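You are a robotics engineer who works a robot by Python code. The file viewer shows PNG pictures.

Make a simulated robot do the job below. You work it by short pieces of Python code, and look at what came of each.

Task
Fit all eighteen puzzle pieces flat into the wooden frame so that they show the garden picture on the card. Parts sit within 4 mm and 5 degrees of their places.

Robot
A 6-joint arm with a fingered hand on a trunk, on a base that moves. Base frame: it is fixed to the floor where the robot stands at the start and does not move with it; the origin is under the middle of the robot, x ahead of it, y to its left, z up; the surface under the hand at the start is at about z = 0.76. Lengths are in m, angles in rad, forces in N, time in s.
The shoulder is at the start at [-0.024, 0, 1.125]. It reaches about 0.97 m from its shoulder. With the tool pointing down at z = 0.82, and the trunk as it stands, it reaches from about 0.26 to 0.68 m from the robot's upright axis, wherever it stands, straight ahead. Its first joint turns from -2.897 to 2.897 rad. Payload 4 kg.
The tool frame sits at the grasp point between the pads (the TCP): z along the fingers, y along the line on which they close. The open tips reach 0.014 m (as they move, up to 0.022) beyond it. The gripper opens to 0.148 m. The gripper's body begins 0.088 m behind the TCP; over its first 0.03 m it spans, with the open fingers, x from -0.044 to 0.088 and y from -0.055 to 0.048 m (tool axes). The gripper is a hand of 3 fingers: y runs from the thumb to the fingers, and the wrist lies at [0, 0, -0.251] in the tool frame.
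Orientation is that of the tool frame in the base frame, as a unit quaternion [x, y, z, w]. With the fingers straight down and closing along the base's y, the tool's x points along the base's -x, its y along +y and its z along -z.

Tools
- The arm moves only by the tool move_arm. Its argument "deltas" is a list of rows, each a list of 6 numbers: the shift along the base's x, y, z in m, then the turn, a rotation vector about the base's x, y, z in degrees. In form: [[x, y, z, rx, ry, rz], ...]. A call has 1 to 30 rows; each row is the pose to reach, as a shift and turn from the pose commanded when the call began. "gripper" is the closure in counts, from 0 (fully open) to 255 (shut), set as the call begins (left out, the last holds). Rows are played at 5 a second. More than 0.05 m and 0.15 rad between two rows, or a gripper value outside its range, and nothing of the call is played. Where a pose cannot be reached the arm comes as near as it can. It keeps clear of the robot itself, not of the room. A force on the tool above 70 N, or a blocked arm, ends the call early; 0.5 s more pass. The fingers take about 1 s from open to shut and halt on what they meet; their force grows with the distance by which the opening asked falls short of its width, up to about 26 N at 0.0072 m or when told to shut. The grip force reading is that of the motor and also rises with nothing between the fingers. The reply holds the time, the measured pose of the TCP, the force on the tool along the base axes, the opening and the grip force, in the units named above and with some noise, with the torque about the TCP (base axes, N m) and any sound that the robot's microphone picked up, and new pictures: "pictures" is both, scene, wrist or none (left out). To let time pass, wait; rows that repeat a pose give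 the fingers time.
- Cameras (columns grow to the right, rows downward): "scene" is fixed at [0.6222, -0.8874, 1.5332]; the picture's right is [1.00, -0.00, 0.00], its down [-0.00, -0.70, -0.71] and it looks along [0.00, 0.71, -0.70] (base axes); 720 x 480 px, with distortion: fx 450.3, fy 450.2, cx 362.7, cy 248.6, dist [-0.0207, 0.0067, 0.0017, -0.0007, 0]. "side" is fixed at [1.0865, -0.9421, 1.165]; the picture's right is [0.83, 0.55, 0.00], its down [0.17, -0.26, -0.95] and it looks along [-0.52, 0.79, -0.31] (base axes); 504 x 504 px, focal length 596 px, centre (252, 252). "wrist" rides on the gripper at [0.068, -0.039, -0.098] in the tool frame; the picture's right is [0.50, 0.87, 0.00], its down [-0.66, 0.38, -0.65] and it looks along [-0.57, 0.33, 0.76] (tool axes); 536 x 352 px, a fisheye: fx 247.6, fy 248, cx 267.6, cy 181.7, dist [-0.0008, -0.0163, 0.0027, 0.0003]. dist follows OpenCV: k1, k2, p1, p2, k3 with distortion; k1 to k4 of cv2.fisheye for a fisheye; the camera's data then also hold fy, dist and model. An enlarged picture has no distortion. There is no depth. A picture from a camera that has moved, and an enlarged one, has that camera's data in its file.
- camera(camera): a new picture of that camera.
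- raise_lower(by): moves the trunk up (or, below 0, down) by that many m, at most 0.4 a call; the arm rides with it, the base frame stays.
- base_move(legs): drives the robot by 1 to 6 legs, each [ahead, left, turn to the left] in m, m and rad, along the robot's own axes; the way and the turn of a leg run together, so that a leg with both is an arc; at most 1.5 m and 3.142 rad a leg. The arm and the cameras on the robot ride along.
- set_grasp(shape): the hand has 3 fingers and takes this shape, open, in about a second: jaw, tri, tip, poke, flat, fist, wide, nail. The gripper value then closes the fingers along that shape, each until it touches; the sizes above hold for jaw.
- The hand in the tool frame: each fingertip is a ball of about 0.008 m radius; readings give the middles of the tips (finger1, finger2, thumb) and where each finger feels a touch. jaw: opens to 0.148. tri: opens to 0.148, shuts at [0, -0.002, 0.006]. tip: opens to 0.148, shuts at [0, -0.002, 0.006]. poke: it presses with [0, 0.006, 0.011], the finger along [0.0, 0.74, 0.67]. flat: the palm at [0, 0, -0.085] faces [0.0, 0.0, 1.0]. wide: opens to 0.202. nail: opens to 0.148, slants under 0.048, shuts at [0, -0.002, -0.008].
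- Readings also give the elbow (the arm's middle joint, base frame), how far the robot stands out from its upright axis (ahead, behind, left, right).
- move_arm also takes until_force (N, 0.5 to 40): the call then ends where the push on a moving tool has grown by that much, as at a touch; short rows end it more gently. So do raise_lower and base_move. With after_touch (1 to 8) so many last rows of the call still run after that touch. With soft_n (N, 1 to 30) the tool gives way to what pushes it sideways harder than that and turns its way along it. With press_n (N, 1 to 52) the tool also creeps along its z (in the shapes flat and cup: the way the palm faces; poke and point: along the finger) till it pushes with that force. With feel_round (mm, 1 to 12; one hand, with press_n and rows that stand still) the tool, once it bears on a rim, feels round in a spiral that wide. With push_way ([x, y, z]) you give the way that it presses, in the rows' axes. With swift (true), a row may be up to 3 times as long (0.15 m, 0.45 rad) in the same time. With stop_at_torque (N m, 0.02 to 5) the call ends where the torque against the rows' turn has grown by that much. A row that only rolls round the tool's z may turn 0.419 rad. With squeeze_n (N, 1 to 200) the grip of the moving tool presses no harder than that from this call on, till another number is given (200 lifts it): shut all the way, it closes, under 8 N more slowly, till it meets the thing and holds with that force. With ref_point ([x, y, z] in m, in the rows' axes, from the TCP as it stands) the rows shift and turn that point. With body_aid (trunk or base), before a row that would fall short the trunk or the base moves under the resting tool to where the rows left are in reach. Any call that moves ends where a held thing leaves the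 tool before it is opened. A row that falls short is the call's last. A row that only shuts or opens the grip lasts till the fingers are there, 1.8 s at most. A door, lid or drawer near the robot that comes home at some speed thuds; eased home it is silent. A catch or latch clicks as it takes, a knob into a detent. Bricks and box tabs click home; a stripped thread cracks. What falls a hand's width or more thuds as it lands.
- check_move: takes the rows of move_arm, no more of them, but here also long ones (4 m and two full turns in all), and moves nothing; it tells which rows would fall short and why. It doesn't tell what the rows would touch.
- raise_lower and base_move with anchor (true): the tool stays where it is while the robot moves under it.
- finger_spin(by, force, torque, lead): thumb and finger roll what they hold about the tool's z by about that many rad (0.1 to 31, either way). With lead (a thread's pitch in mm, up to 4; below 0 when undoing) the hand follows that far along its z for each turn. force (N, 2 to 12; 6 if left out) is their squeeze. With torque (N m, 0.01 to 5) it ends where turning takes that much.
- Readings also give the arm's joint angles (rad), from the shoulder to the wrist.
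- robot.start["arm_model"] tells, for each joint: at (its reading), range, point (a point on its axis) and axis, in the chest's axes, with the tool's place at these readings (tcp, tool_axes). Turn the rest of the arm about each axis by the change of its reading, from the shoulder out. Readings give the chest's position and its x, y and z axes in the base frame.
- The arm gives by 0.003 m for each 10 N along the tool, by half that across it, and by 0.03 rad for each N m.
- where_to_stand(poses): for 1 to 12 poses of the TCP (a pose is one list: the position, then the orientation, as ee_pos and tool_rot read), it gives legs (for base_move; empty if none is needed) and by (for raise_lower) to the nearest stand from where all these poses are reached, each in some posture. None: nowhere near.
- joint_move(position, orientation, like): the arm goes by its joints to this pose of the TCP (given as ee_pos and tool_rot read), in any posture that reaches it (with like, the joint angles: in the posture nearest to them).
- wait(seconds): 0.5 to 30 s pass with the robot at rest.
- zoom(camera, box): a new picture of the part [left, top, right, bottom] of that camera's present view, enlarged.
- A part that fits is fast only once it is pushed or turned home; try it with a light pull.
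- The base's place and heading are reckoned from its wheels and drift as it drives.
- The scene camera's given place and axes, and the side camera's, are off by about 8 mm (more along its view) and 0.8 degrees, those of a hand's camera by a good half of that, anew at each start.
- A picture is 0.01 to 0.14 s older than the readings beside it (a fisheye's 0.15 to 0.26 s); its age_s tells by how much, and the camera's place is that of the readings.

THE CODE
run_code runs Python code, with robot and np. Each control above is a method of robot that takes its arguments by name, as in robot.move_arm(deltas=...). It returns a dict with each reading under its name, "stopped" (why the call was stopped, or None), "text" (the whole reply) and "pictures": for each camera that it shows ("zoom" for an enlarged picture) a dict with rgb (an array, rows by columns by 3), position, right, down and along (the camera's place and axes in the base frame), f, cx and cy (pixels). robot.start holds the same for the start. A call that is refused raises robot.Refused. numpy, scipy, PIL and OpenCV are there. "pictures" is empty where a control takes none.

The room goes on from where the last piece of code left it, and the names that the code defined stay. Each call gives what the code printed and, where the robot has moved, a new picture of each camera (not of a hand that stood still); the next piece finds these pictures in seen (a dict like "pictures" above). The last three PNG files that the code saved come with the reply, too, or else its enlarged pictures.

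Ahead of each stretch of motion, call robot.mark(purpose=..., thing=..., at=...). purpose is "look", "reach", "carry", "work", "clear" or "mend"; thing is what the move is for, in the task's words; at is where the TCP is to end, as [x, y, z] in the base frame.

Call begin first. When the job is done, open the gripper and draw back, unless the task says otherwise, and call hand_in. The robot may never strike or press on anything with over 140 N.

Request:
begin()

```text
The code runs in /workdir/runs/start0.
clock: 0.0
ee_pos: [0.339, 0.0672, 1.0969]
tool_rot: [0.0, 1.0, 0.001, 0.0]
ft_force: [-0.7, -0.2, 0.8]
wrist_torque: [-0.02, 0.01, 0.01]
finger_gap: 0.148
grip_force: 0.2
shape: jaw
fingertips: [[0.0706, 0.0409, 0.006], [-0.0708, 0.0414, 0.0058], [0.0004, -0.0822, 0.0055]]
joint angles: [-0.202, -0.08, 0.0, 2.082, -0.031, 1.011, -1.354]
elbow: [0.0338, -0.0005, 1.4976]
trunk travel left (down, up): [-0.275, 0.042]
robot x, y, heading: [0.0009, 0.0007, 0.002]
stands out: [0.422, 0.278, 0.346, 0.26]
chest position: [-0.055, 0.0005, 1.1301]
chest axes: [[0.9912, 0.0, -0.1322], [0.0, 1.0, 0.0], [0.1322, 0.0, 0.9912]]
at 0 s; pictures: scene, wrist, side
```

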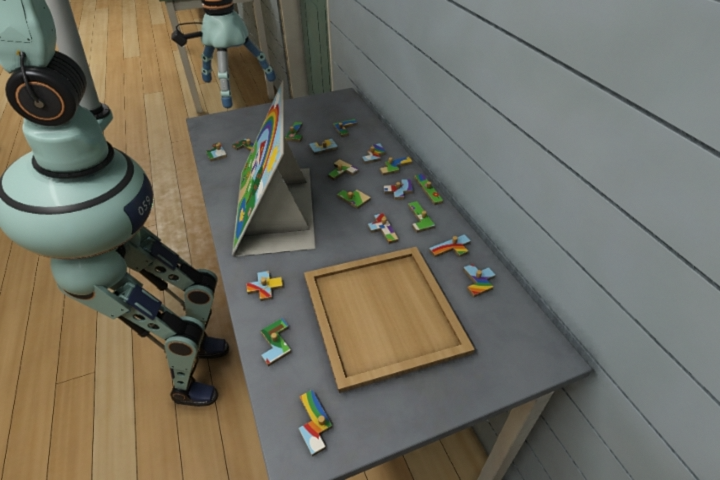

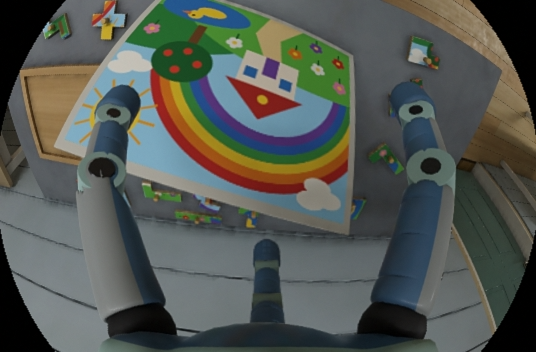

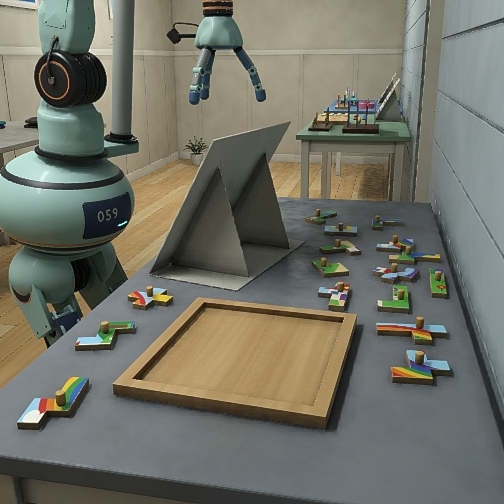

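```python
import pickle, os, cv2
from PIL import Image
print(robot.start.keys())
for k,v in robot.start.items():
    if k not in('pictures','text'): print(k,v)
for k,v in robot.start['pictures'].items():
    print(k,{a:b for a,b in v.items() if a!='rgb'})
z=robot.zoom(camera='scene',box=[180,80,540,320])
print({a:b for a,b in z['pictures']['zoom'].items() if a!='rgb'}, z['pictures']['zoom']['rgb'].shape)
z=robot.zoom(camera='wrist',box=[40,0,400,240])
print({a:b for a,b in z['pictures']['zoom'].items() if a!='rgb'}, z['pictures']['zoom']['rgb'].shape)
print(os.getcwd(), os.listdir('.'))
```

```text
dict_keys(['stopped', 'text', 'clock', 'ee_pos', 'tool_rot', 'ft_force', 'wrist_torque', 'finger_gap', 'grip_force', 'shape', 'fingertips', 'joint angles', 'elbow', 'trunk travel left (down, up)', 'robot x, y, heading', 'stands out', 'chest position', 'chest axes', 'pictures', 'arm_model'])
stopped None
clock 0.0
ee_pos [0.339, 0.0672, 1.0969]
tool_rot [0.0, 1.0, 0.001, 0.0]
ft_force [-0.7, -0.2, 0.8]
wrist_torque [-0.02, 0.01, 0.01]
finger_gap 0.148
grip_force 0.2
shape jaw
fingertips [[0.0706, 0.0409, 0.006], [-0.0708, 0.0414, 0.0058], [0.0004, -0.0822, 0.0055]]
joint angles [-0.202, -0.08, 0.0, 2.082, -0.031, 1.011, -1.354]
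elbow [0.0338, -0.0005, 1.4976]
trunk travel left (down, up) [-0.275, 0.042]
robot x, y, heading [0.0009, 0.0007, 0.002]
stands out [0.422, 0.278, 0.346, 0.26]
chest position [-0.055, 0.0005, 1.1301]
chest axes [[0.9912, 0.0, -0.1322], [0.0, 1.0, 0.0], [0.1322, 0.0, 0.9912]]
arm_model {'at': [-0.20228, -0.08029, 0.0, 2.08148, -0.03142, 1.01055, -1.35368], 'range': [[-2.86234, 2.86234], [-1.46608, 2.05949], [0.0, 0.0], [0.03491, 2.56563], [-2.86234, 2.86234], [-2.00713, 2.00713], [-3.00197, 3.00197]], 'point': [[0.03, 0.0, -0.1675], [0.03, 0.0, 0.0], [0.0212, -0.0018, 0.112], [0.0377, 0.0016, 0.3762], [0.1517, 0.025, 0.3647], [0.3609, 0.0679, 0.2666], [0.3702, 0.0679, 0.1972]], 'axis': [[0.0, 0.0, -1.0], [-0.2009, 0.9796, 0.0], [0.0, 0.0, 0.0], [-0.2009, 0.9796, 0.0], [0.8903, 0.1826, -0.4172], [-0.2136, 0.9765, -0.0286], [0.1323, -0.0001, -0.9912]], 'slides': [False, False, False, False, False, False, False], 'tcp': [0.3941, 0.0678, 0.0181], 'tool_axes': [[-0.9912, -0.0001, -0.1323], [-0.0001, 1.0, -0.0001], [0.1323, -0.0001, -0.9912]]}
scene {'position': array([ 0.6222, -0.8874,  1.5332]), 'right': array([ 1.    , -0.0028,  0.    ]), 'down': array([-0.002 , -0.7022, -0.712 ]), 'along': array([ 0.002 ,  0.712 , -0.7022]), 'f': 450.3, 'cx': 362.7, 'cy': 248.6, 'fy': 450.2, 'dist': array([-0.0207,  0.0067,  0.0017, -0.0007,  0.    ]), 'model': 'radial', 'age_s': 0.028}
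wrist {'position': array([0.2709, 0.0283, 1.1933]), 'right': array([-4.991e-01,  8.666e-01,  6.000e-04]), 'down': array([0.6553, 0.377 , 0.6546]), 'along': array([ 0.567 ,  0.3271, -0.756 ]), 'f': 247.6, 'cx': 267.6, 'cy': 181.7, 'fy': 248.0, 'dist': array([-0.0008, -0.0163,  0.0027,  0.0003]), 'model': 'fisheye', 'age_s': 0.178}
side {'position': array([ 1.0865, -0.9421,  1.165 ]), 'right': array([0.8347, 0.5507, 0.    ]), 'down': array([ 0.1705, -0.2584, -0.9509]), 'along': array([-0.5236,  0.7937, -0.3096]), 'f': 595.6, 'cx': 252.0, 'cy': 252.0, 'age_s': 0.029}
{'position': array([ 0.6222, -0.8874,  1.5332]), 'right': array([ 1.    , -0.0028,  0.    ]), 'down': array([-0.002 , -0.7022, -0.712 ]), 'along': array([ 0.002 ,  0.712 , -0.7022]), 'f': 894.4, 'cx': 365.0, 'cy': 338.9, 'age_s': 0.028} (482, 720, 3)
{'position': array([0.2709, 0.0283, 1.1933]), 'right': array([-4.991e-01,  8.666e-01,  6.000e-04]), 'down': array([0.6553, 0.377 , 0.6546]), 'along': array([ 0.567 ,  0.3271, -0.756 ]), 'f': 184.0, 'cx': 394.4, 'cy': 394.4, 'age_s': 0.178} (536, 536, 3)
/workdir/runs/start0 ['now.json', '.link', '.new', '.mark', '.shown', 'printed.txt', 'pics']
at 0 s; pictures: 002_zoom.png, 003_zoom.png
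```

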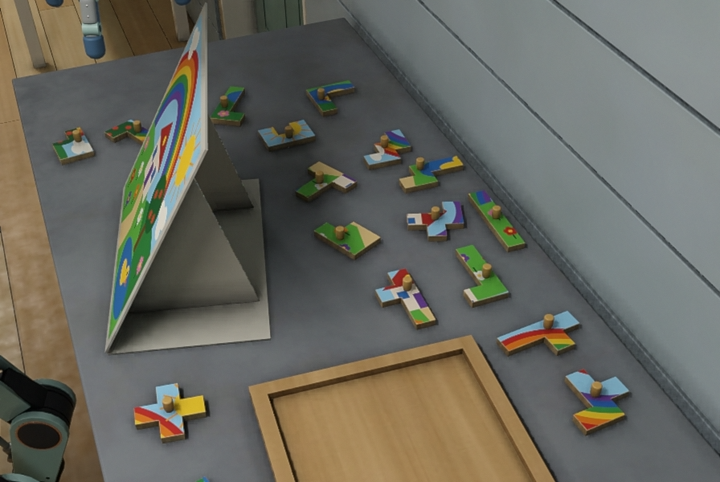

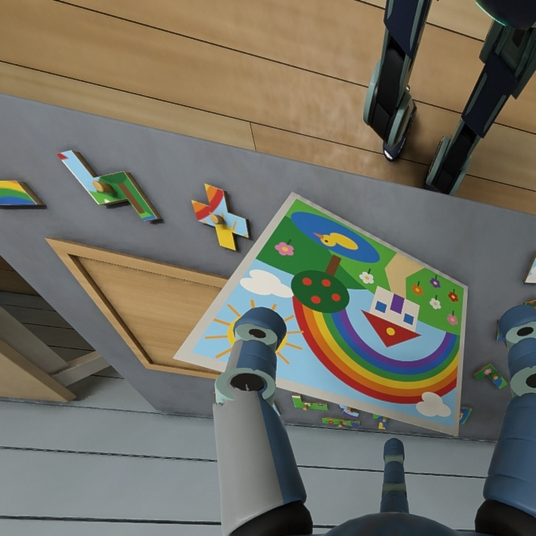

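```python
def Z(cam,box):
    return robot.zoom(camera=cam,box=[int(b) for b in box])['pictures']['zoom']
def meta(p): return {a:b for a,b in p.items() if a!='rgb'}
def save(img,name):
    Image.fromarray(np.asarray(img).astype(np.uint8)).save(name)
W0=[]
for b in [[130,0,370,160],[50,50,250,200],[190,80,370,240]]:
    p=Z('wrist',b); W0.append(p); print(meta(p),p['rgb'].shape)
```

```text
{'position': array([0.2709, 0.0283, 1.1933]), 'right': array([-4.991e-01,  8.666e-01,  6.000e-04]), 'down': array([0.6553, 0.377 , 0.6546]), 'along': array([ 0.567 ,  0.3271, -0.756 ]), 'f': 392.1, 'cx': 317.4, 'cy': 494.3, 'age_s': 0.178} (536, 536, 3)
{'position': array([0.2709, 0.0283, 1.1933]), 'right': array([-4.991e-01,  8.666e-01,  6.000e-04]), 'down': array([0.6553, 0.377 , 0.6546]), 'along': array([ 0.567 ,  0.3271, -0.756 ]), 'f': 383.0, 'cx': 563.2, 'cy': 418.2, 'age_s': 0.178} (536, 536, 3)
{'position': array([0.2709, 0.0283, 1.1933]), 'right': array([-4.991e-01,  8.666e-01,  6.000e-04]), 'down': array([0.6553, 0.377 , 0.6546]), 'along': array([ 0.567 ,  0.3271, -0.756 ]), 'f': 658.1, 'cx': 227.1, 'cy': 337.0, 'age_s': 0.178} (536, 536, 3)
at 0 s; pictures: 004_zoom.png, 005_zoom.png, 006_zoom.png
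```

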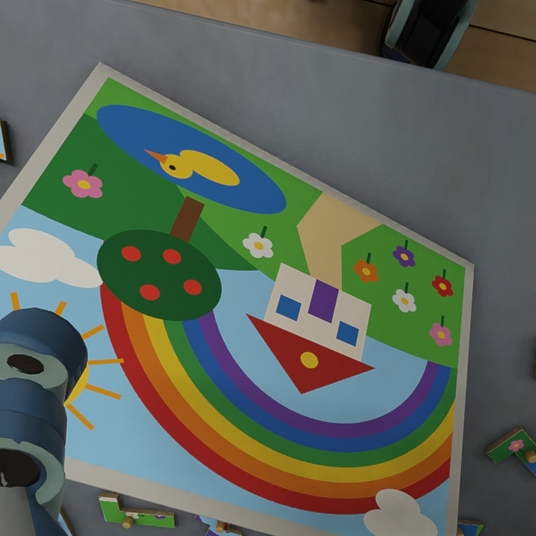

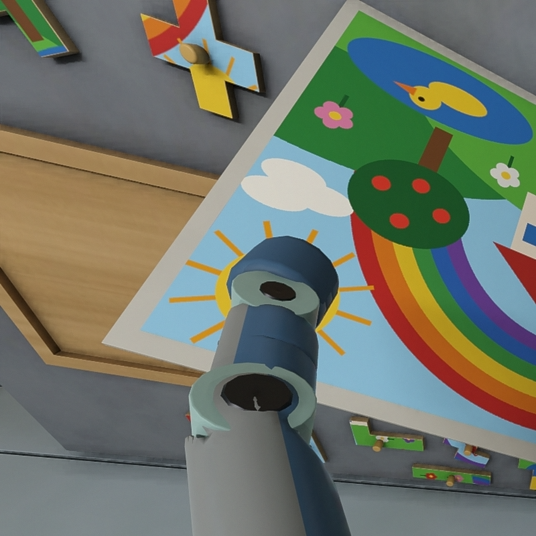

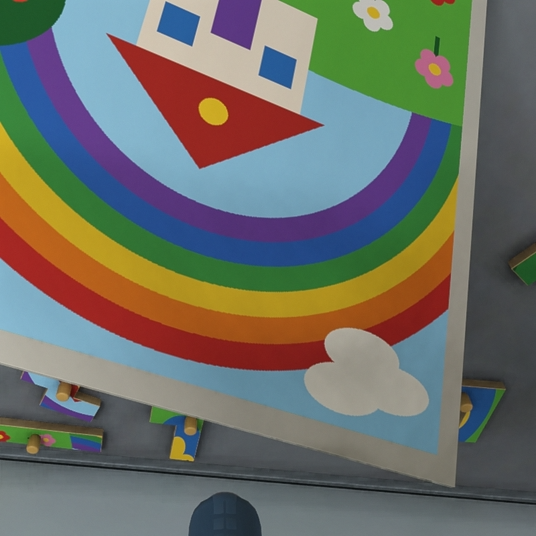

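```python
def norm(p,uv):
    uv=np.atleast_2d(np.array(uv,float)); return np.c_[(uv[:,0]-p['cx'])/p['f'],(uv[:,1]-p['cy'])/p['f']]
TL=norm(W0[2],[437,453])[0]; TR=norm(W0[1],[142,332])[0]; BR=norm(W0[0],[108,77])[0]; BL=norm(W0[0],[467,268])[0]
print(BR,norm(W0[1],[358,12]))
# ray geometry -> aspect ratio
p=W0[0]
R=np.c_[p['right'],p['down'],p['along']]
rays=[R@np.r_[q,1] for q in (TL,TR,BR,BL)]
A=np.c_[rays[0],-rays[1],rays[2]]
s=np.linalg.solve(A,rays[3]); P=[rays[0]*s[0],rays[1]*s[1],rays[2]*s[2],rays[3]]
k=(0.77-p['position'][2])/P[3][2]
P=[p['position']+k*q for q in P]; print(np.round(P,3)); print(np.linalg.norm(P[0]-P[1]),np.linalg.norm(P[0]-P[3]))
```

```text
[-0.53404744 -1.06426932] [[-0.53577023 -1.06057441]]
[[ 0.415  0.213  1.017]
 [ 0.455 -0.107  1.022]
 [ 0.31  -0.126  0.775]
 [ 0.27   0.193  0.77 ]]
0.3216028578770106 0.28702356769099846
at 0 s; pictures: none, as the robot has not moved
```

```python
Hc=cv2.getPerspectiveTransform(np.float32([[0,0],[1000,0],[1000,900],[0,900]]),np.float32([TL,TR,BR,BL]))
extra=[Z('wrist',b) for b in [[130,0,250,80],[230,20,370,130],[90,40,210,130],[150,110,270,210],[250,120,370,240],[190,40,310,140],[60,90,170,180]]]
acc=np.zeros((900,1000,3));ws=np.zeros((900,1000))
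for p in W0+extra:
    K=np.array([[p['f'],0,p['cx']],[0,p['f'],p['cy']],[0,0,1]])
    M=K@Hc
    im=cv2.warpPerspective(p['rgb'],M,(1000,900),flags=cv2.INTER_CUBIC|cv2.WARP_INVERSE_MAP).astype(float)
    m=np.zeros(p['rgb'].shape[:2],np.float32);m[3:-3,3:-3]=1
    m=cv2.warpPerspective(m,M,(1000,900),flags=cv2.INTER_NEAREST|cv2.WARP_INVERSE_MAP)*p['f']**4
    acc+=im*m[...,None];ws+=m
card=(acc/np.maximum(ws,1e-9)[...,None]).clip(0,255).astype(np.uint8)
g=card.copy()
for i in range(11): cv2.line(g,(i*100,0),(i*100,900),(0,0,0),1)
for i in range(10): cv2.line(g,(0,i*100),(1000,i*100),(0,0,0),1)
save(card,'card.png');save(g,'cardgrid.png')
```

```text
at 0 s; pictures: card.png, cardgrid.png
```

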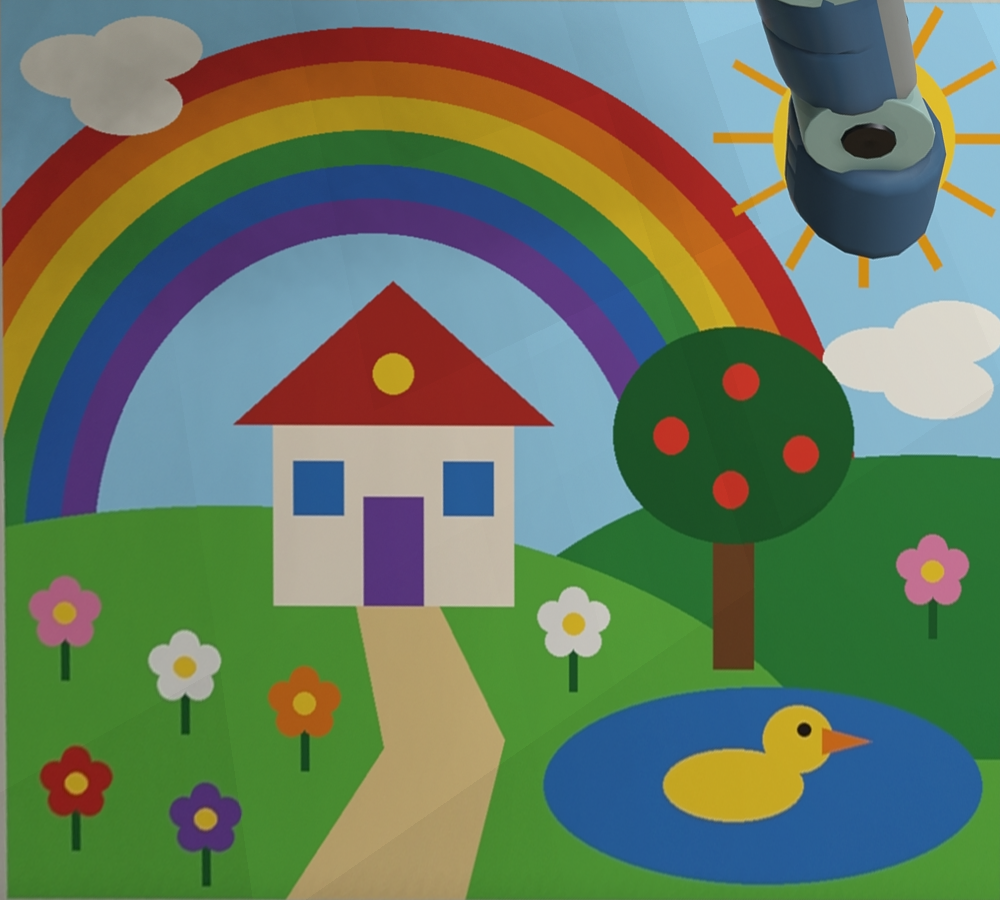

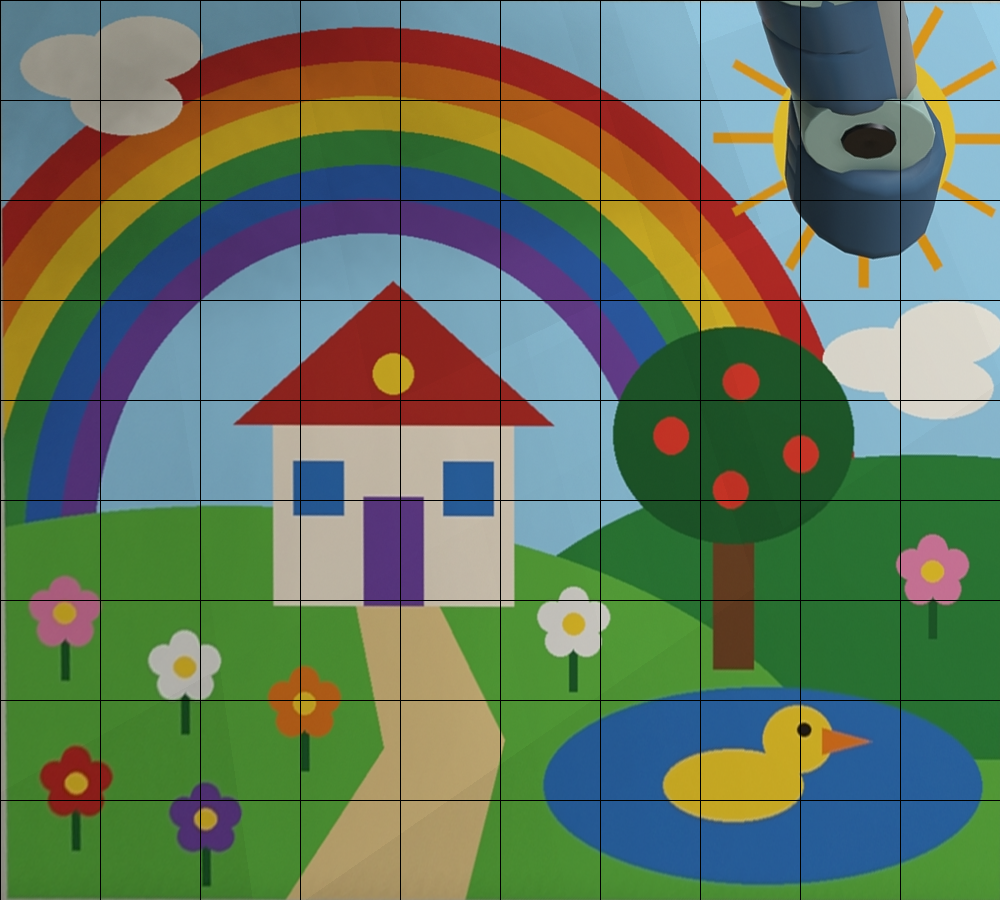

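```python
px=[(217,151),(243,145),(296,130),(345,126),(323,146),(374,153),(396,165),(343,169),(399,187),(429,188),(354,197),(421,215),(383,226),(451,245),(479,279),(265,285),(275,342),(315,422)]
def axes(p): return np.c_[p['right'],p['down'],p['along']]
def proj(p,X):
    X=np.atleast_2d(X); c=(X-p['position'])@axes(p)
    x=c[:,0]/c[:,2];y=c[:,1]/c[:,2]
    mod=p.get('model')
    if mod=='radial':
        k1,k2,p1,p2,k3=p['dist'];r2=x*x+y*y;ra=1+k1*r2+k2*r2**2+k3*r2**3
        x,y=x*ra+2*p1*x*y+p2*(r2+2*x*x),y*ra+p1*(r2+2*y*y)+2*p2*x*y
    elif mod=='fisheye':
        rr=np.hypot(c[:,0],c[:,1]);th=np.arctan2(rr,c[:,2]);k=p['dist']
        td=th*(1+k[0]*th**2+k[1]*th**4+k[2]*th**6+k[3]*th**8)
        x,y=td*c[:,0]/np.maximum(rr,1e-12),td*c[:,1]/np.maximum(rr,1e-12)
    return np.c_[p['f']*x+p['cx'],p.get('fy',p['f'])*y+p['cy']]
def ray(p,uv):
    uv=np.atleast_2d(np.array(uv,float));mod=p.get('model')
    K=np.array([[p['f'],0,p['cx']],[0,p.get('fy',p['f']),p['cy']],[0,0,1]])
    if mod=='radial': n=cv2.undistortPoints(uv[:,None],K,np.array(p['dist']))[:,0]
    elif mod=='fisheye': n=cv2.fisheye.undistortPoints(uv[:,None],K,np.array(p['dist']))[:,0]
    else: n=norm(p,uv)
    d=np.c_[n,np.ones(len(n))]@axes(p).T
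    return d/np.linalg.norm(d,axis=1)[:,None]
def hit(p,uv,z):
    d=ray(p,uv);t=(z-p['position'][2])/d[:,2];return p['position']+d*t[:,None]
def topview(p,c,half,z,res=0.0004):
    # picture: right=+x, up=+y
    n=int(round(2*half/res));u=(np.arange(n)-(n-1)/2)*res
    X,Y=np.meshgrid(c[0]+u,c[1]-u)
    q=proj(p,np.c_[X.ravel(),Y.ravel(),np.full(n*n,z)]).astype(np.float32)
    return cv2.remap(p['rgb'],q[:,0].reshape(n,n),q[:,1].reshape(n,n),cv2.INTER_CUBIC)
S0=robot.start['pictures']['scene'];D0=robot.start['pictures']['side'];WR0=robot.start['pictures']['wrist']
ZS=[];ZD=[];C0=[]
for (u,v) in px:
    b=[u-54,v-36,u+54,v+36]
    if v>400: b=[u-66,v-44,u+66,v+44]
    ZS.append(Z('scene',b))
    c=hit(S0,(u,v),0.77)[0];C0.append(c)
    q=proj(D0,c)[0];u2=np.clip(q[0],50,454)
    ZD.append(Z('side',[u2-50,q[1]-50,u2+50,q[1]+50]))
print(np.round(C0,3))
print(meta(ZS[0]),meta(ZD[0]))
def tile(ims,nc,labels=None):
    h,w=ims[0].shape[:2];nr=-(-len(ims)//nc);o=np.zeros((nr*h,nc*w,3),np.uint8)
    for i,im in enumerate(ims):
        im=np.ascontiguousarray(im).copy();cv2.putText(im,str(labels[i] if labels else i),(5,22),0,0.7,(255,255,255),2)
        o[i//nc*h:(i//nc+1)*h,i%nc*w:(i%nc+1)*w]=im
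    return o
tv=[topview(ZS[i],C0[i],0.075,0.77,0.0004) for i in range(18)]
save(tile(tv[:9],3),'a.png');save(tile(tv[9:],3,list(range(9,18))),'b.png')
save(tile([cv2.resize(z['rgb'][100:-100],(336,203),interpolation=cv2.INTER_AREA) for z in ZD],4),'c.png')
```

```text
[[ 0.173  0.32   0.77 ]
 [ 0.247  0.354  0.77 ]
 [ 0.406  0.446  0.77 ]
 [ 0.567  0.471  0.77 ]
 [ 0.501  0.347  0.77 ]
 [ 0.66   0.306  0.77 ]
 [ 0.725  0.241  0.77 ]
 [ 0.567  0.221  0.77 ]
 [ 0.727  0.132  0.77 ]
 [ 0.811  0.128  0.77 ]
 [ 0.601  0.087  0.77 ]
 [ 0.777  0.011  0.77 ]
 [ 0.676 -0.032  0.77 ]
 [ 0.84  -0.102  0.77 ]
 [ 0.887 -0.212  0.77 ]
 [ 0.406 -0.229  0.77 ]
 [ 0.449 -0.378  0.77 ]
 [ 0.54  -0.542  0.77 ]]
{'position': array([ 0.6222, -0.8874,  1.5332]), 'right': array([ 1.    , -0.0028,  0.    ]), 'down': array([-0.002 , -0.7022, -0.712 ]), 'along': array([ 0.002 ,  0.712 , -0.7022]), 'f': 2973.9, 'cx': 1326.0, 'cy': 889.5, 'age_s': 0.028} {'position': array([ 1.0865, -0.9421,  1.165 ]), 'right': array([0.8347, 0.5507, 0.    ]), 'down': array([ 0.1705, -0.2584, -0.9509]), 'along': array([-0.5236,  0.7937, -0.3096]), 'f': 3001.6, 'cx': 383.0, 'cy': 453.6, 'age_s': 0.029}
at 0 s; pictures: a.png, b.png, c.png
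```

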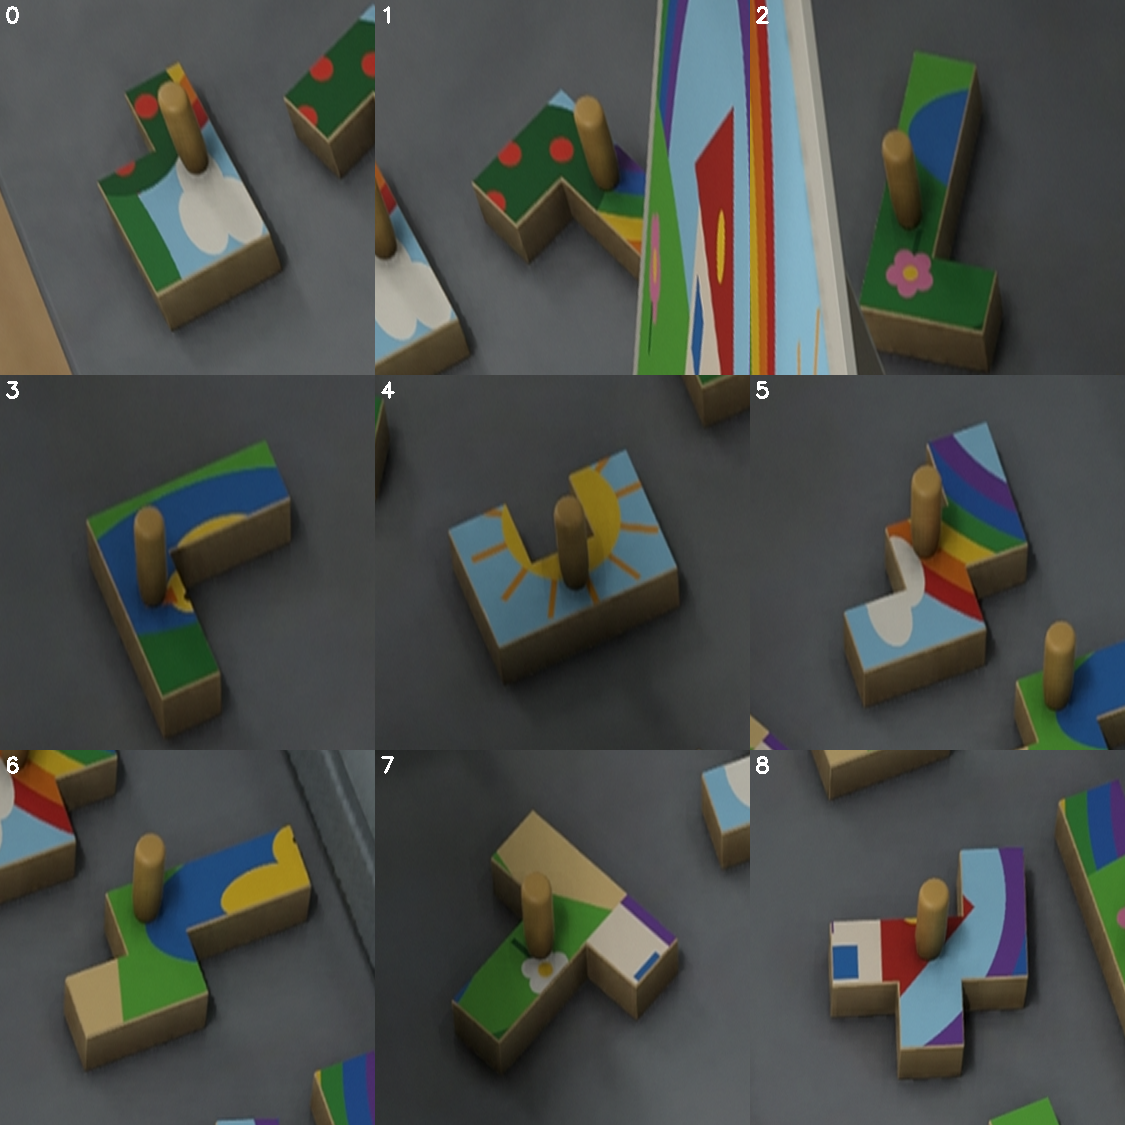

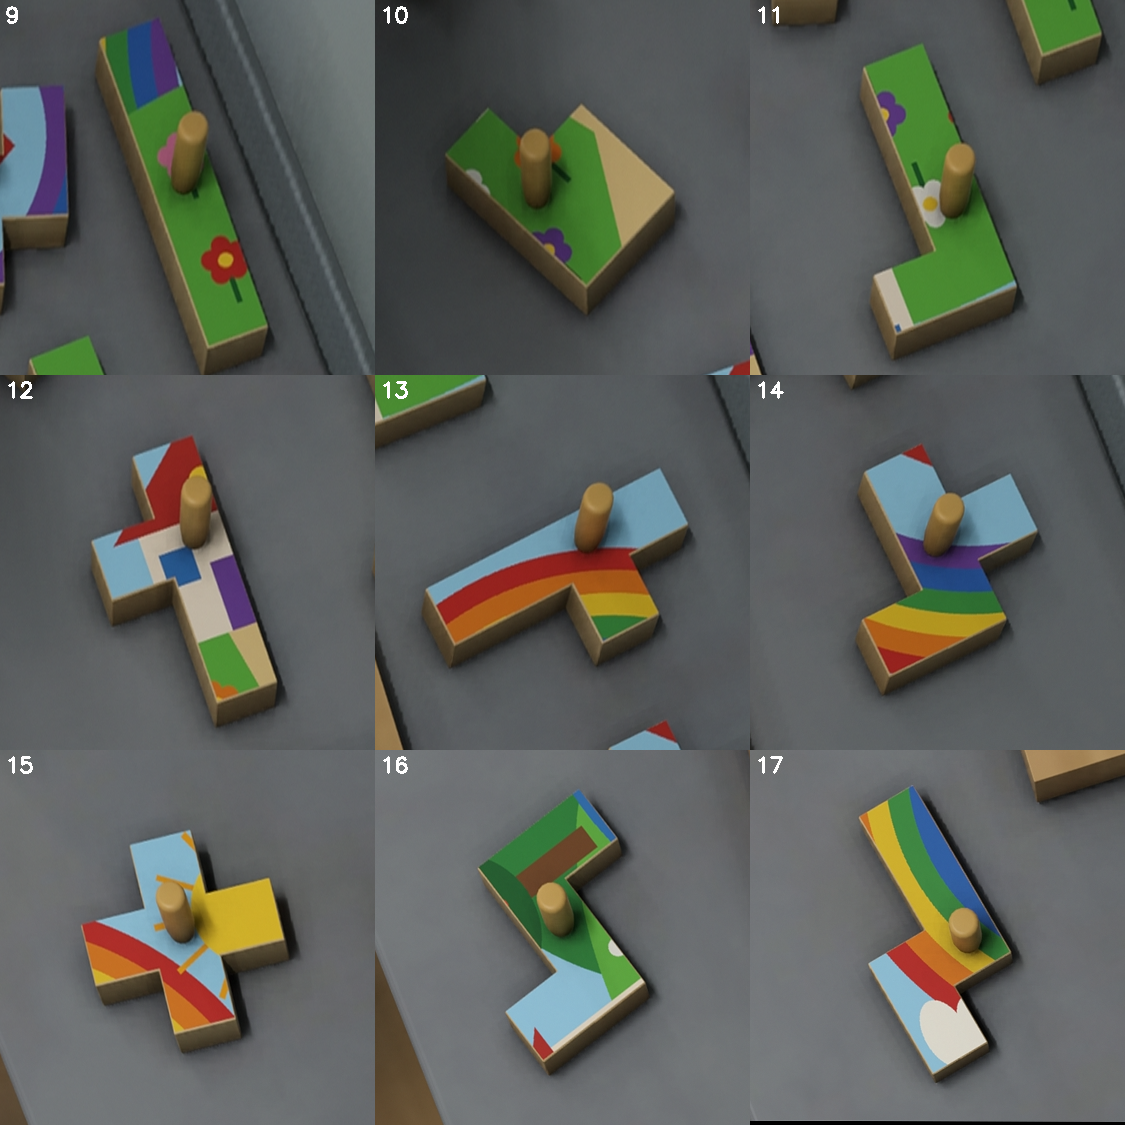

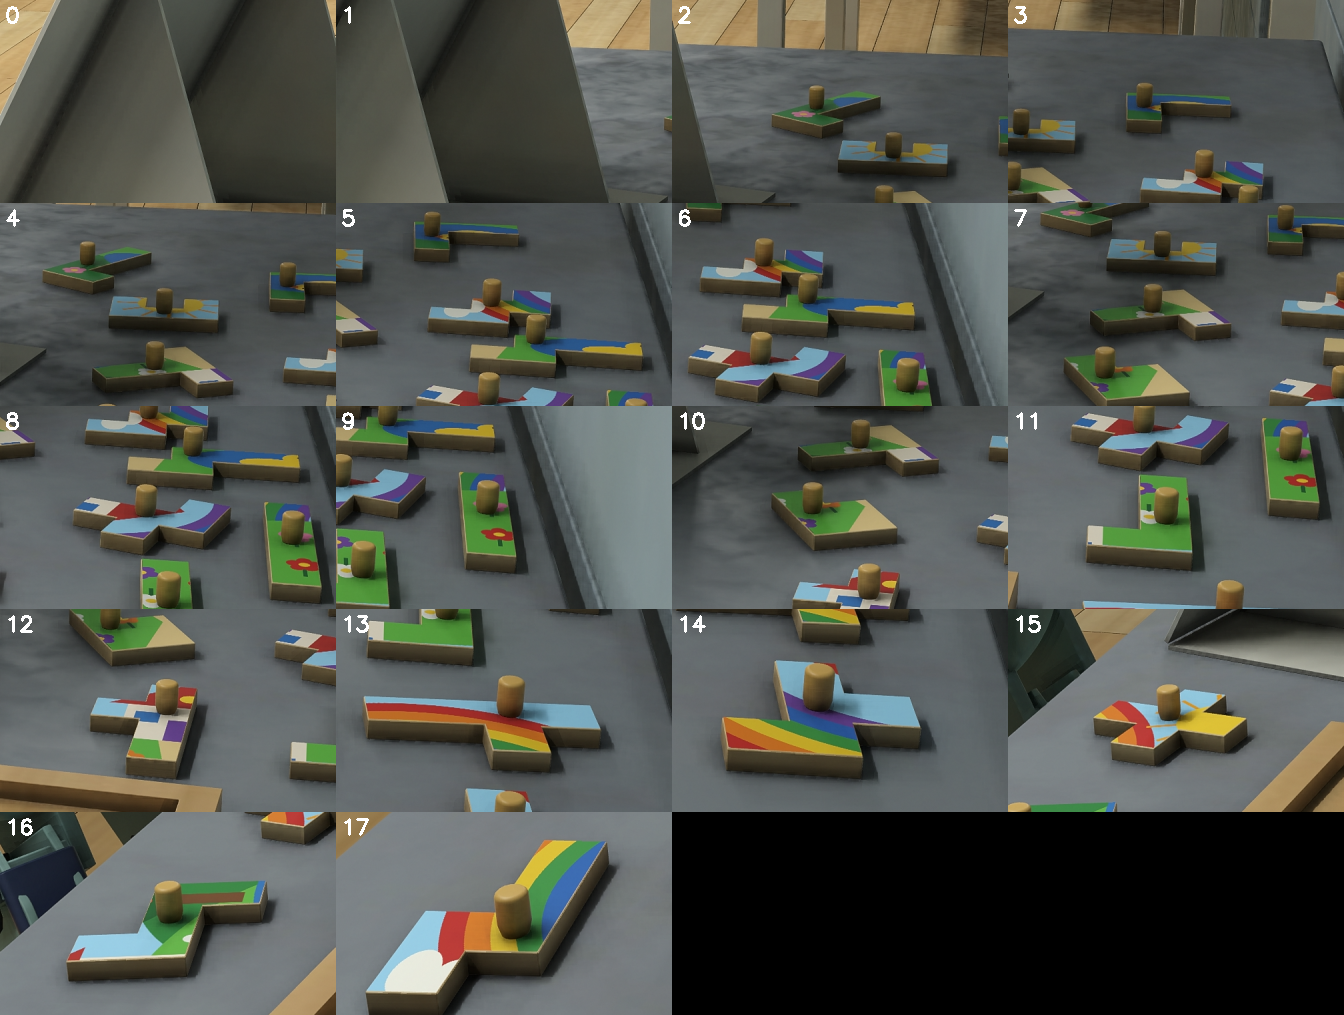

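```python
FS=[Z('scene',[u-45,v-30,u+45,v+30]) for u,v in [(312,276),(414,253),(468,348),(343,384)]]
FD=[Z('side',[u-42,v-42,u+42,v+42]) for u,v in [(202,303),(350,318),(322,412),(125,388)]]
FSall=Z('scene',[270,230,510,400]);FDall=Z('side',[100,230,370,500])
save(tile([f['rgb'] for f in FS],2),'a.png');save(tile([f['rgb'] for f in FD],2),'b.png')
save(topview(FSall,(0.68,-0.32),0.23,0.772,0.0005),'c.png')
print([f['rgb'].shape for f in FS+FD],[f['f'] for f in FS+FD])
```

```text
[(482, 720, 3), (482, 720, 3), (482, 720, 3), (482, 720, 3), (504, 504, 3), (504, 504, 3), (504, 504, 3), (504, 504, 3)] [3599.3, 3595.9, 3579.2, 3595.9, 3573.3, 3573.3, 3573.3, 3573.3]
at 0 s; pictures: a.png, b.png, c.png
```

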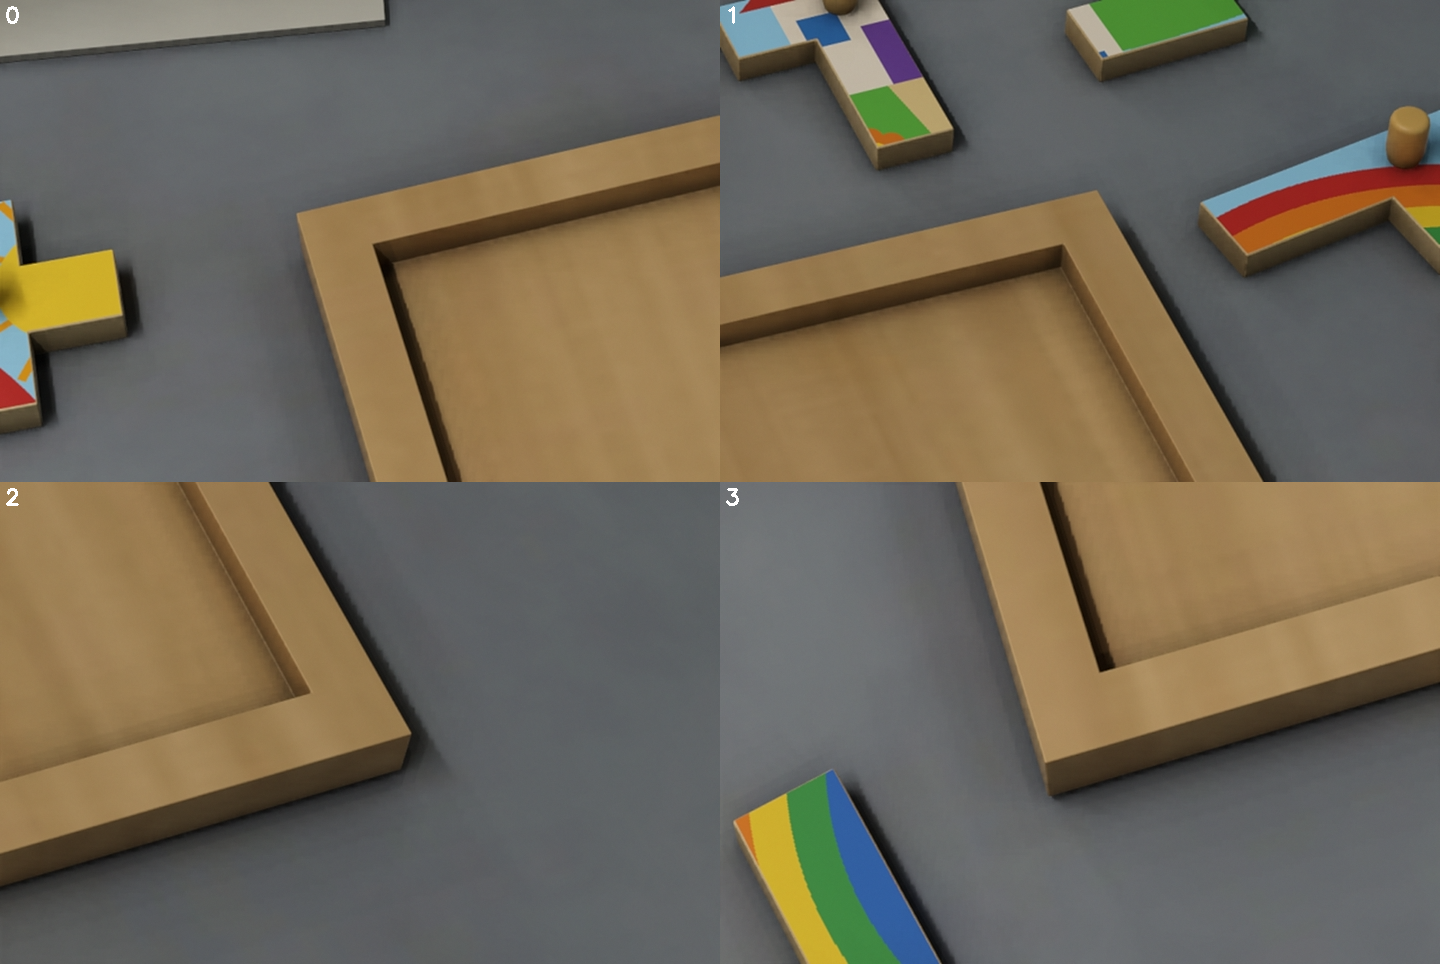

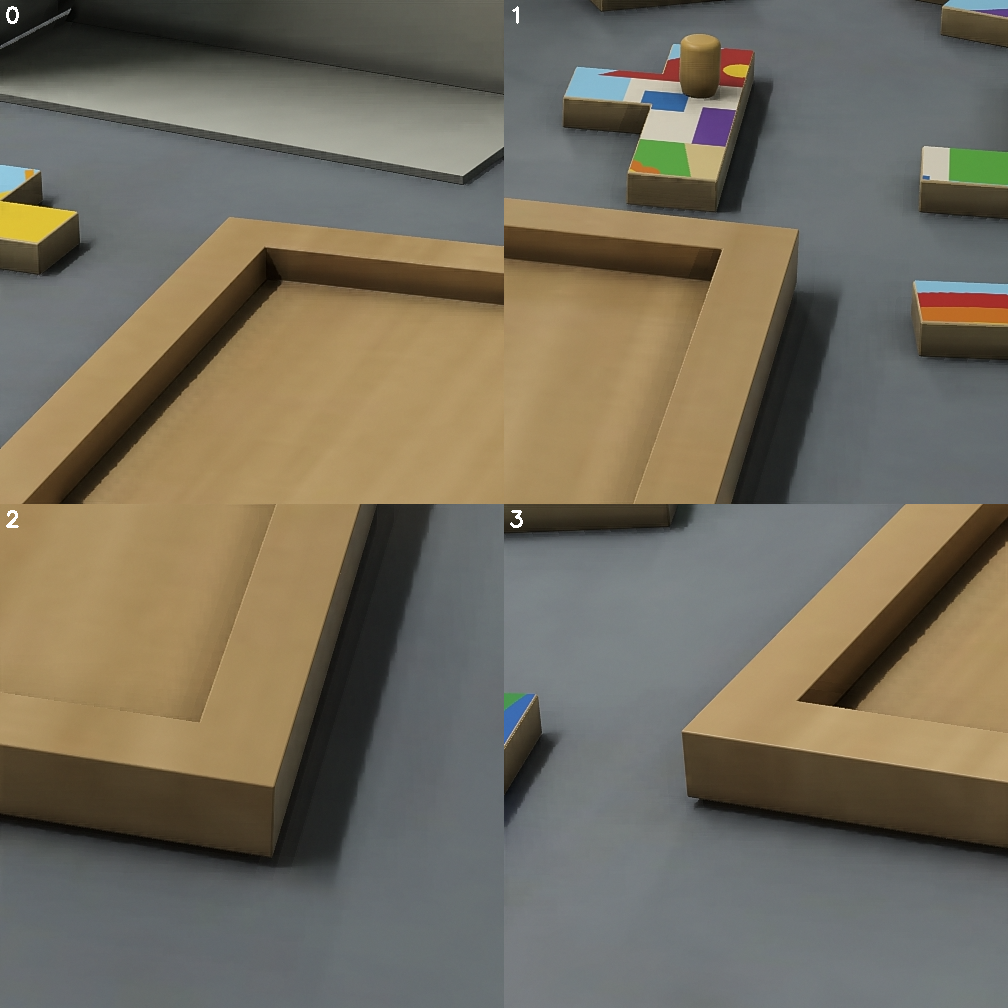

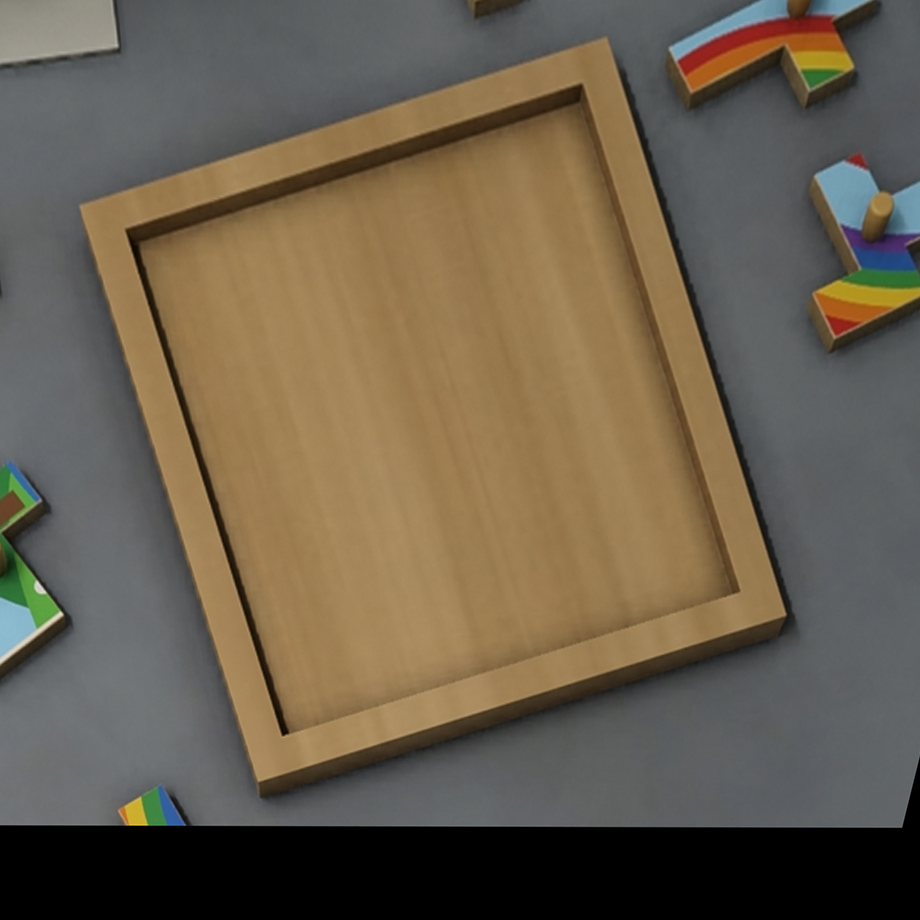

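```python
cells={0:[(8,3),(9,3),(8,4),(9,4),(7,3)],1:[(6,3),(7,4),(6,4),(6,2),(5,2)],2:[(9,6),(9,5),(8,5),(9,7),(9,8)],3:[(8,7),(8,6),(8,8),(7,8),(6,8)],
4:[(9,1),(8,0),(9,0),(9,2),(8,2)],5:[(1,1),(0,0),(0,1),(1,2),(2,2)],6:[(5,7),(7,7),(6,7),(5,8),(4,8)],7:[(5,6),(4,5),(4,6),(4,7),(6,6)],
8:[(4,3),(4,4),(4,2),(3,2),(5,3)],9:[(0,6),(0,4),(0,5),(0,7),(0,8)],10:[(2,7),(2,6),(2,8),(3,7),(3,8)],11:[(1,6),(1,5),(1,7),(1,8),(2,5)],
12:[(3,4),(3,3),(3,5),(3,6),(2,4)],13:[(4,0),(3,0),(5,0),(6,0),(5,1)],14:[(1,3),(0,2),(0,3),(2,3),(1,4)],15:[(7,1),(7,0),(6,1),(8,1),(7,2)],
16:[(6,5),(5,4),(5,5),(7,5),(7,6)],17:[(2,1),(1,0),(2,0),(3,1),(4,1)]}
G=-np.ones((9,10),int)
for i,cs in cells.items():
    for c,r in cs: assert G[r,c]<0; G[r,c]=i
print(G)
card2=card.copy()
sky=np.median(card[20:50,660:720].reshape(-1,3),0);yel=np.median(card[125:150,945:952].reshape(-1,3),0);ora=np.median(card[136:140,720:760].reshape(-1,3),0)
m=np.zeros((900,1000),np.uint8);cv2.fillPoly(m,[np.array([[750,0],[915,0],[925,90],[955,150],[935,235],[890,265],[830,255],[780,190],[780,90]])],1)
syn=np.zeros_like(card2);syn[:]=sky
for a in range(0,360,30): cv2.line(syn,(864,138),(int(864+148*np.cos(np.radians(a))),int(138+148*np.sin(np.radians(a)))),ora.tolist(),9,cv2.LINE_AA)
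cv2.circle(syn,(864,138),91,yel.tolist(),-1,cv2.LINE_AA)
card2[m>0]=syn[m>0]
PITCH=0.026
def pmask(i,er=0):
    m=np.kron((G==i).astype(np.uint8),np.ones((100,100),np.uint8))
    return cv2.erode(m,np.ones((2*er+1,2*er+1),np.uint8),borderValue=0) if er else m
def p2w(i,pose,uv,pitch=None):
    # uv in cell units; pose = x,y of the middle of the piece's first cell, heading of the picture's up
    pitch=pitch or PITCH
    uv=np.atleast_2d(np.array(uv,float));c=np.array(cells[i][0])+0.5;d=(uv-c)*pitch;t=pose[2]
    return np.c_[pose[0]+d[:,0]*np.sin(t)-d[:,1]*np.cos(t),pose[1]-d[:,0]*np.cos(t)-d[:,1]*np.sin(t)]
res=0.001;pose0={}
for i in range(18):
    im=topview(ZS[i],C0[i],0.11,0.77,res).astype(np.float32)
    best=(-9,)
    for a in range(0,360,3):
        t=np.radians(a);n=151;u=(np.arange(n)-75)*res;X,Y=np.meshgrid(u,-u)
        du=X*np.sin(t)-Y*np.cos(t);dv=-X*np.cos(t)-Y*np.sin(t);c=np.array(cells[i][0])+.5
        mx=((du/PITCH+c[0])*100).astype(np.float32);my=((dv/PITCH+c[1])*100).astype(np.float32)
        T=cv2.remap(card2,mx,my,cv2.INTER_LINEAR).astype(np.float32);M=cv2.remap(pmask(i),mx,my,cv2.INTER_NEAREST).astype(np.float32)
        r=cv2.matchTemplate(im,T,cv2.TM_CCORR_NORMED,mask=np.dstack([M]*3));r[~np.isfinite(r)]=0
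        _,mv,_,ml=cv2.minMaxLoc(r)
        if mv>best[0]: best=(mv,t,ml)
    n=im.shape[0];pose0[i]=np.array([C0[i][0]+(best[2][0]+75-(n-1)/2)*res,C0[i][1]-(best[2][1]+75-(n-1)/2)*res,best[1]])
    print(i,round(best[0],3),np.round(pose0[i][:2],3),round(np.degrees(best[1])))
def outline(i):
    # ordered corner list in cell units
    E={}
    S=set(cells[i])
    for c,r in S:
        if (c,r-1) not in S:E[(c,r)]=(c+1,r)
        if (c+1,r) not in S:E[(c+1,r)]=(c+1,r+1)
        if (c,r+1) not in S:E[(c+1,r+1)]=(c,r+1)
        if (c-1,r) not in S:E[(c,r+1)]=(c,r)
    s=min(E);P=[s];
    while E[P[-1]]!=s:P.append(E[P[-1]])
    P=np.array(P,float);d1=P-np.roll(P,1,0);d2=np.roll(P,-1,0)-P
    return P[np.abs(d1[:,0]*d2[:,1]-d1[:,1]*d2[:,0])>0]
def drawpoly(im,p,X,col=(255,0,255),closed=True):
    X=np.array(X);n=len(X);pts=[]
    for k in range(n if closed else n-1): pts+=list(np.linspace(X[k],X[(k+1)%n],8))
    q=proj(p,np.array(pts));cv2.polylines(im,[np.round(q*16).astype(np.int32)],closed,col,1,cv2.LINE_AA,4)
ims=[]
for i in range(18):
    im=ZS[i]['rgb'].copy();w=p2w(i,pose0[i],outline(i));drawpoly(im,ZS[i],np.c_[w,np.full(len(w),0.77)]);ims.append(im[90:390,190:530])
save(tile(ims,4),'a.png')
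```

```text
[[ 5 17 17 13 13 13 13 15  4  4]
 [ 5  5 17 17 17 13 15 15 15  4]
 [14  5  5  8  8  1  1 15  4  4]
 [14 14 14 12  8  8  1  0  0  0]
 [ 9 14 12 12  8 16  1  1  0  0]
 [ 9 11 11 12  7 16 16 16  2  2]
 [ 9 11 10 12  7  7  7 16  3  2]
 [ 9 11 10 10  7  6  6  6  3  2]
 [ 9 11 10 10  6  6  3  3  3  2]]
0 0.959 [0.176 0.33 ] 27
1 0.879 [0.241 0.385] 33
2 0.965 [0.394 0.433] 258
3 0.938 [0.553 0.458] 294
4 0.968 [0.506 0.341] 24
5 0.978 [0.656 0.313] 198
6 0.982 [0.708 0.252] 111
7 0.966 [0.56  0.217] 318
8 0.982 [0.723 0.127] 0
9 0.966 [0.808 0.13 ] 108
10 0.971 [0.591 0.083] 135
11 0.973 [0.784 0.004] 291
12 0.967 [ 0.679 -0.021] 108
13 0.966 [ 0.826 -0.105] 117
14 0.97 [ 0.887 -0.206] 207
15 0.967 [ 0.404 -0.226] 102
16 0.971 [ 0.448 -0.374] 216
17 0.978 [ 0.552 -0.544] 210
at 0 s; pictures: a.png
```

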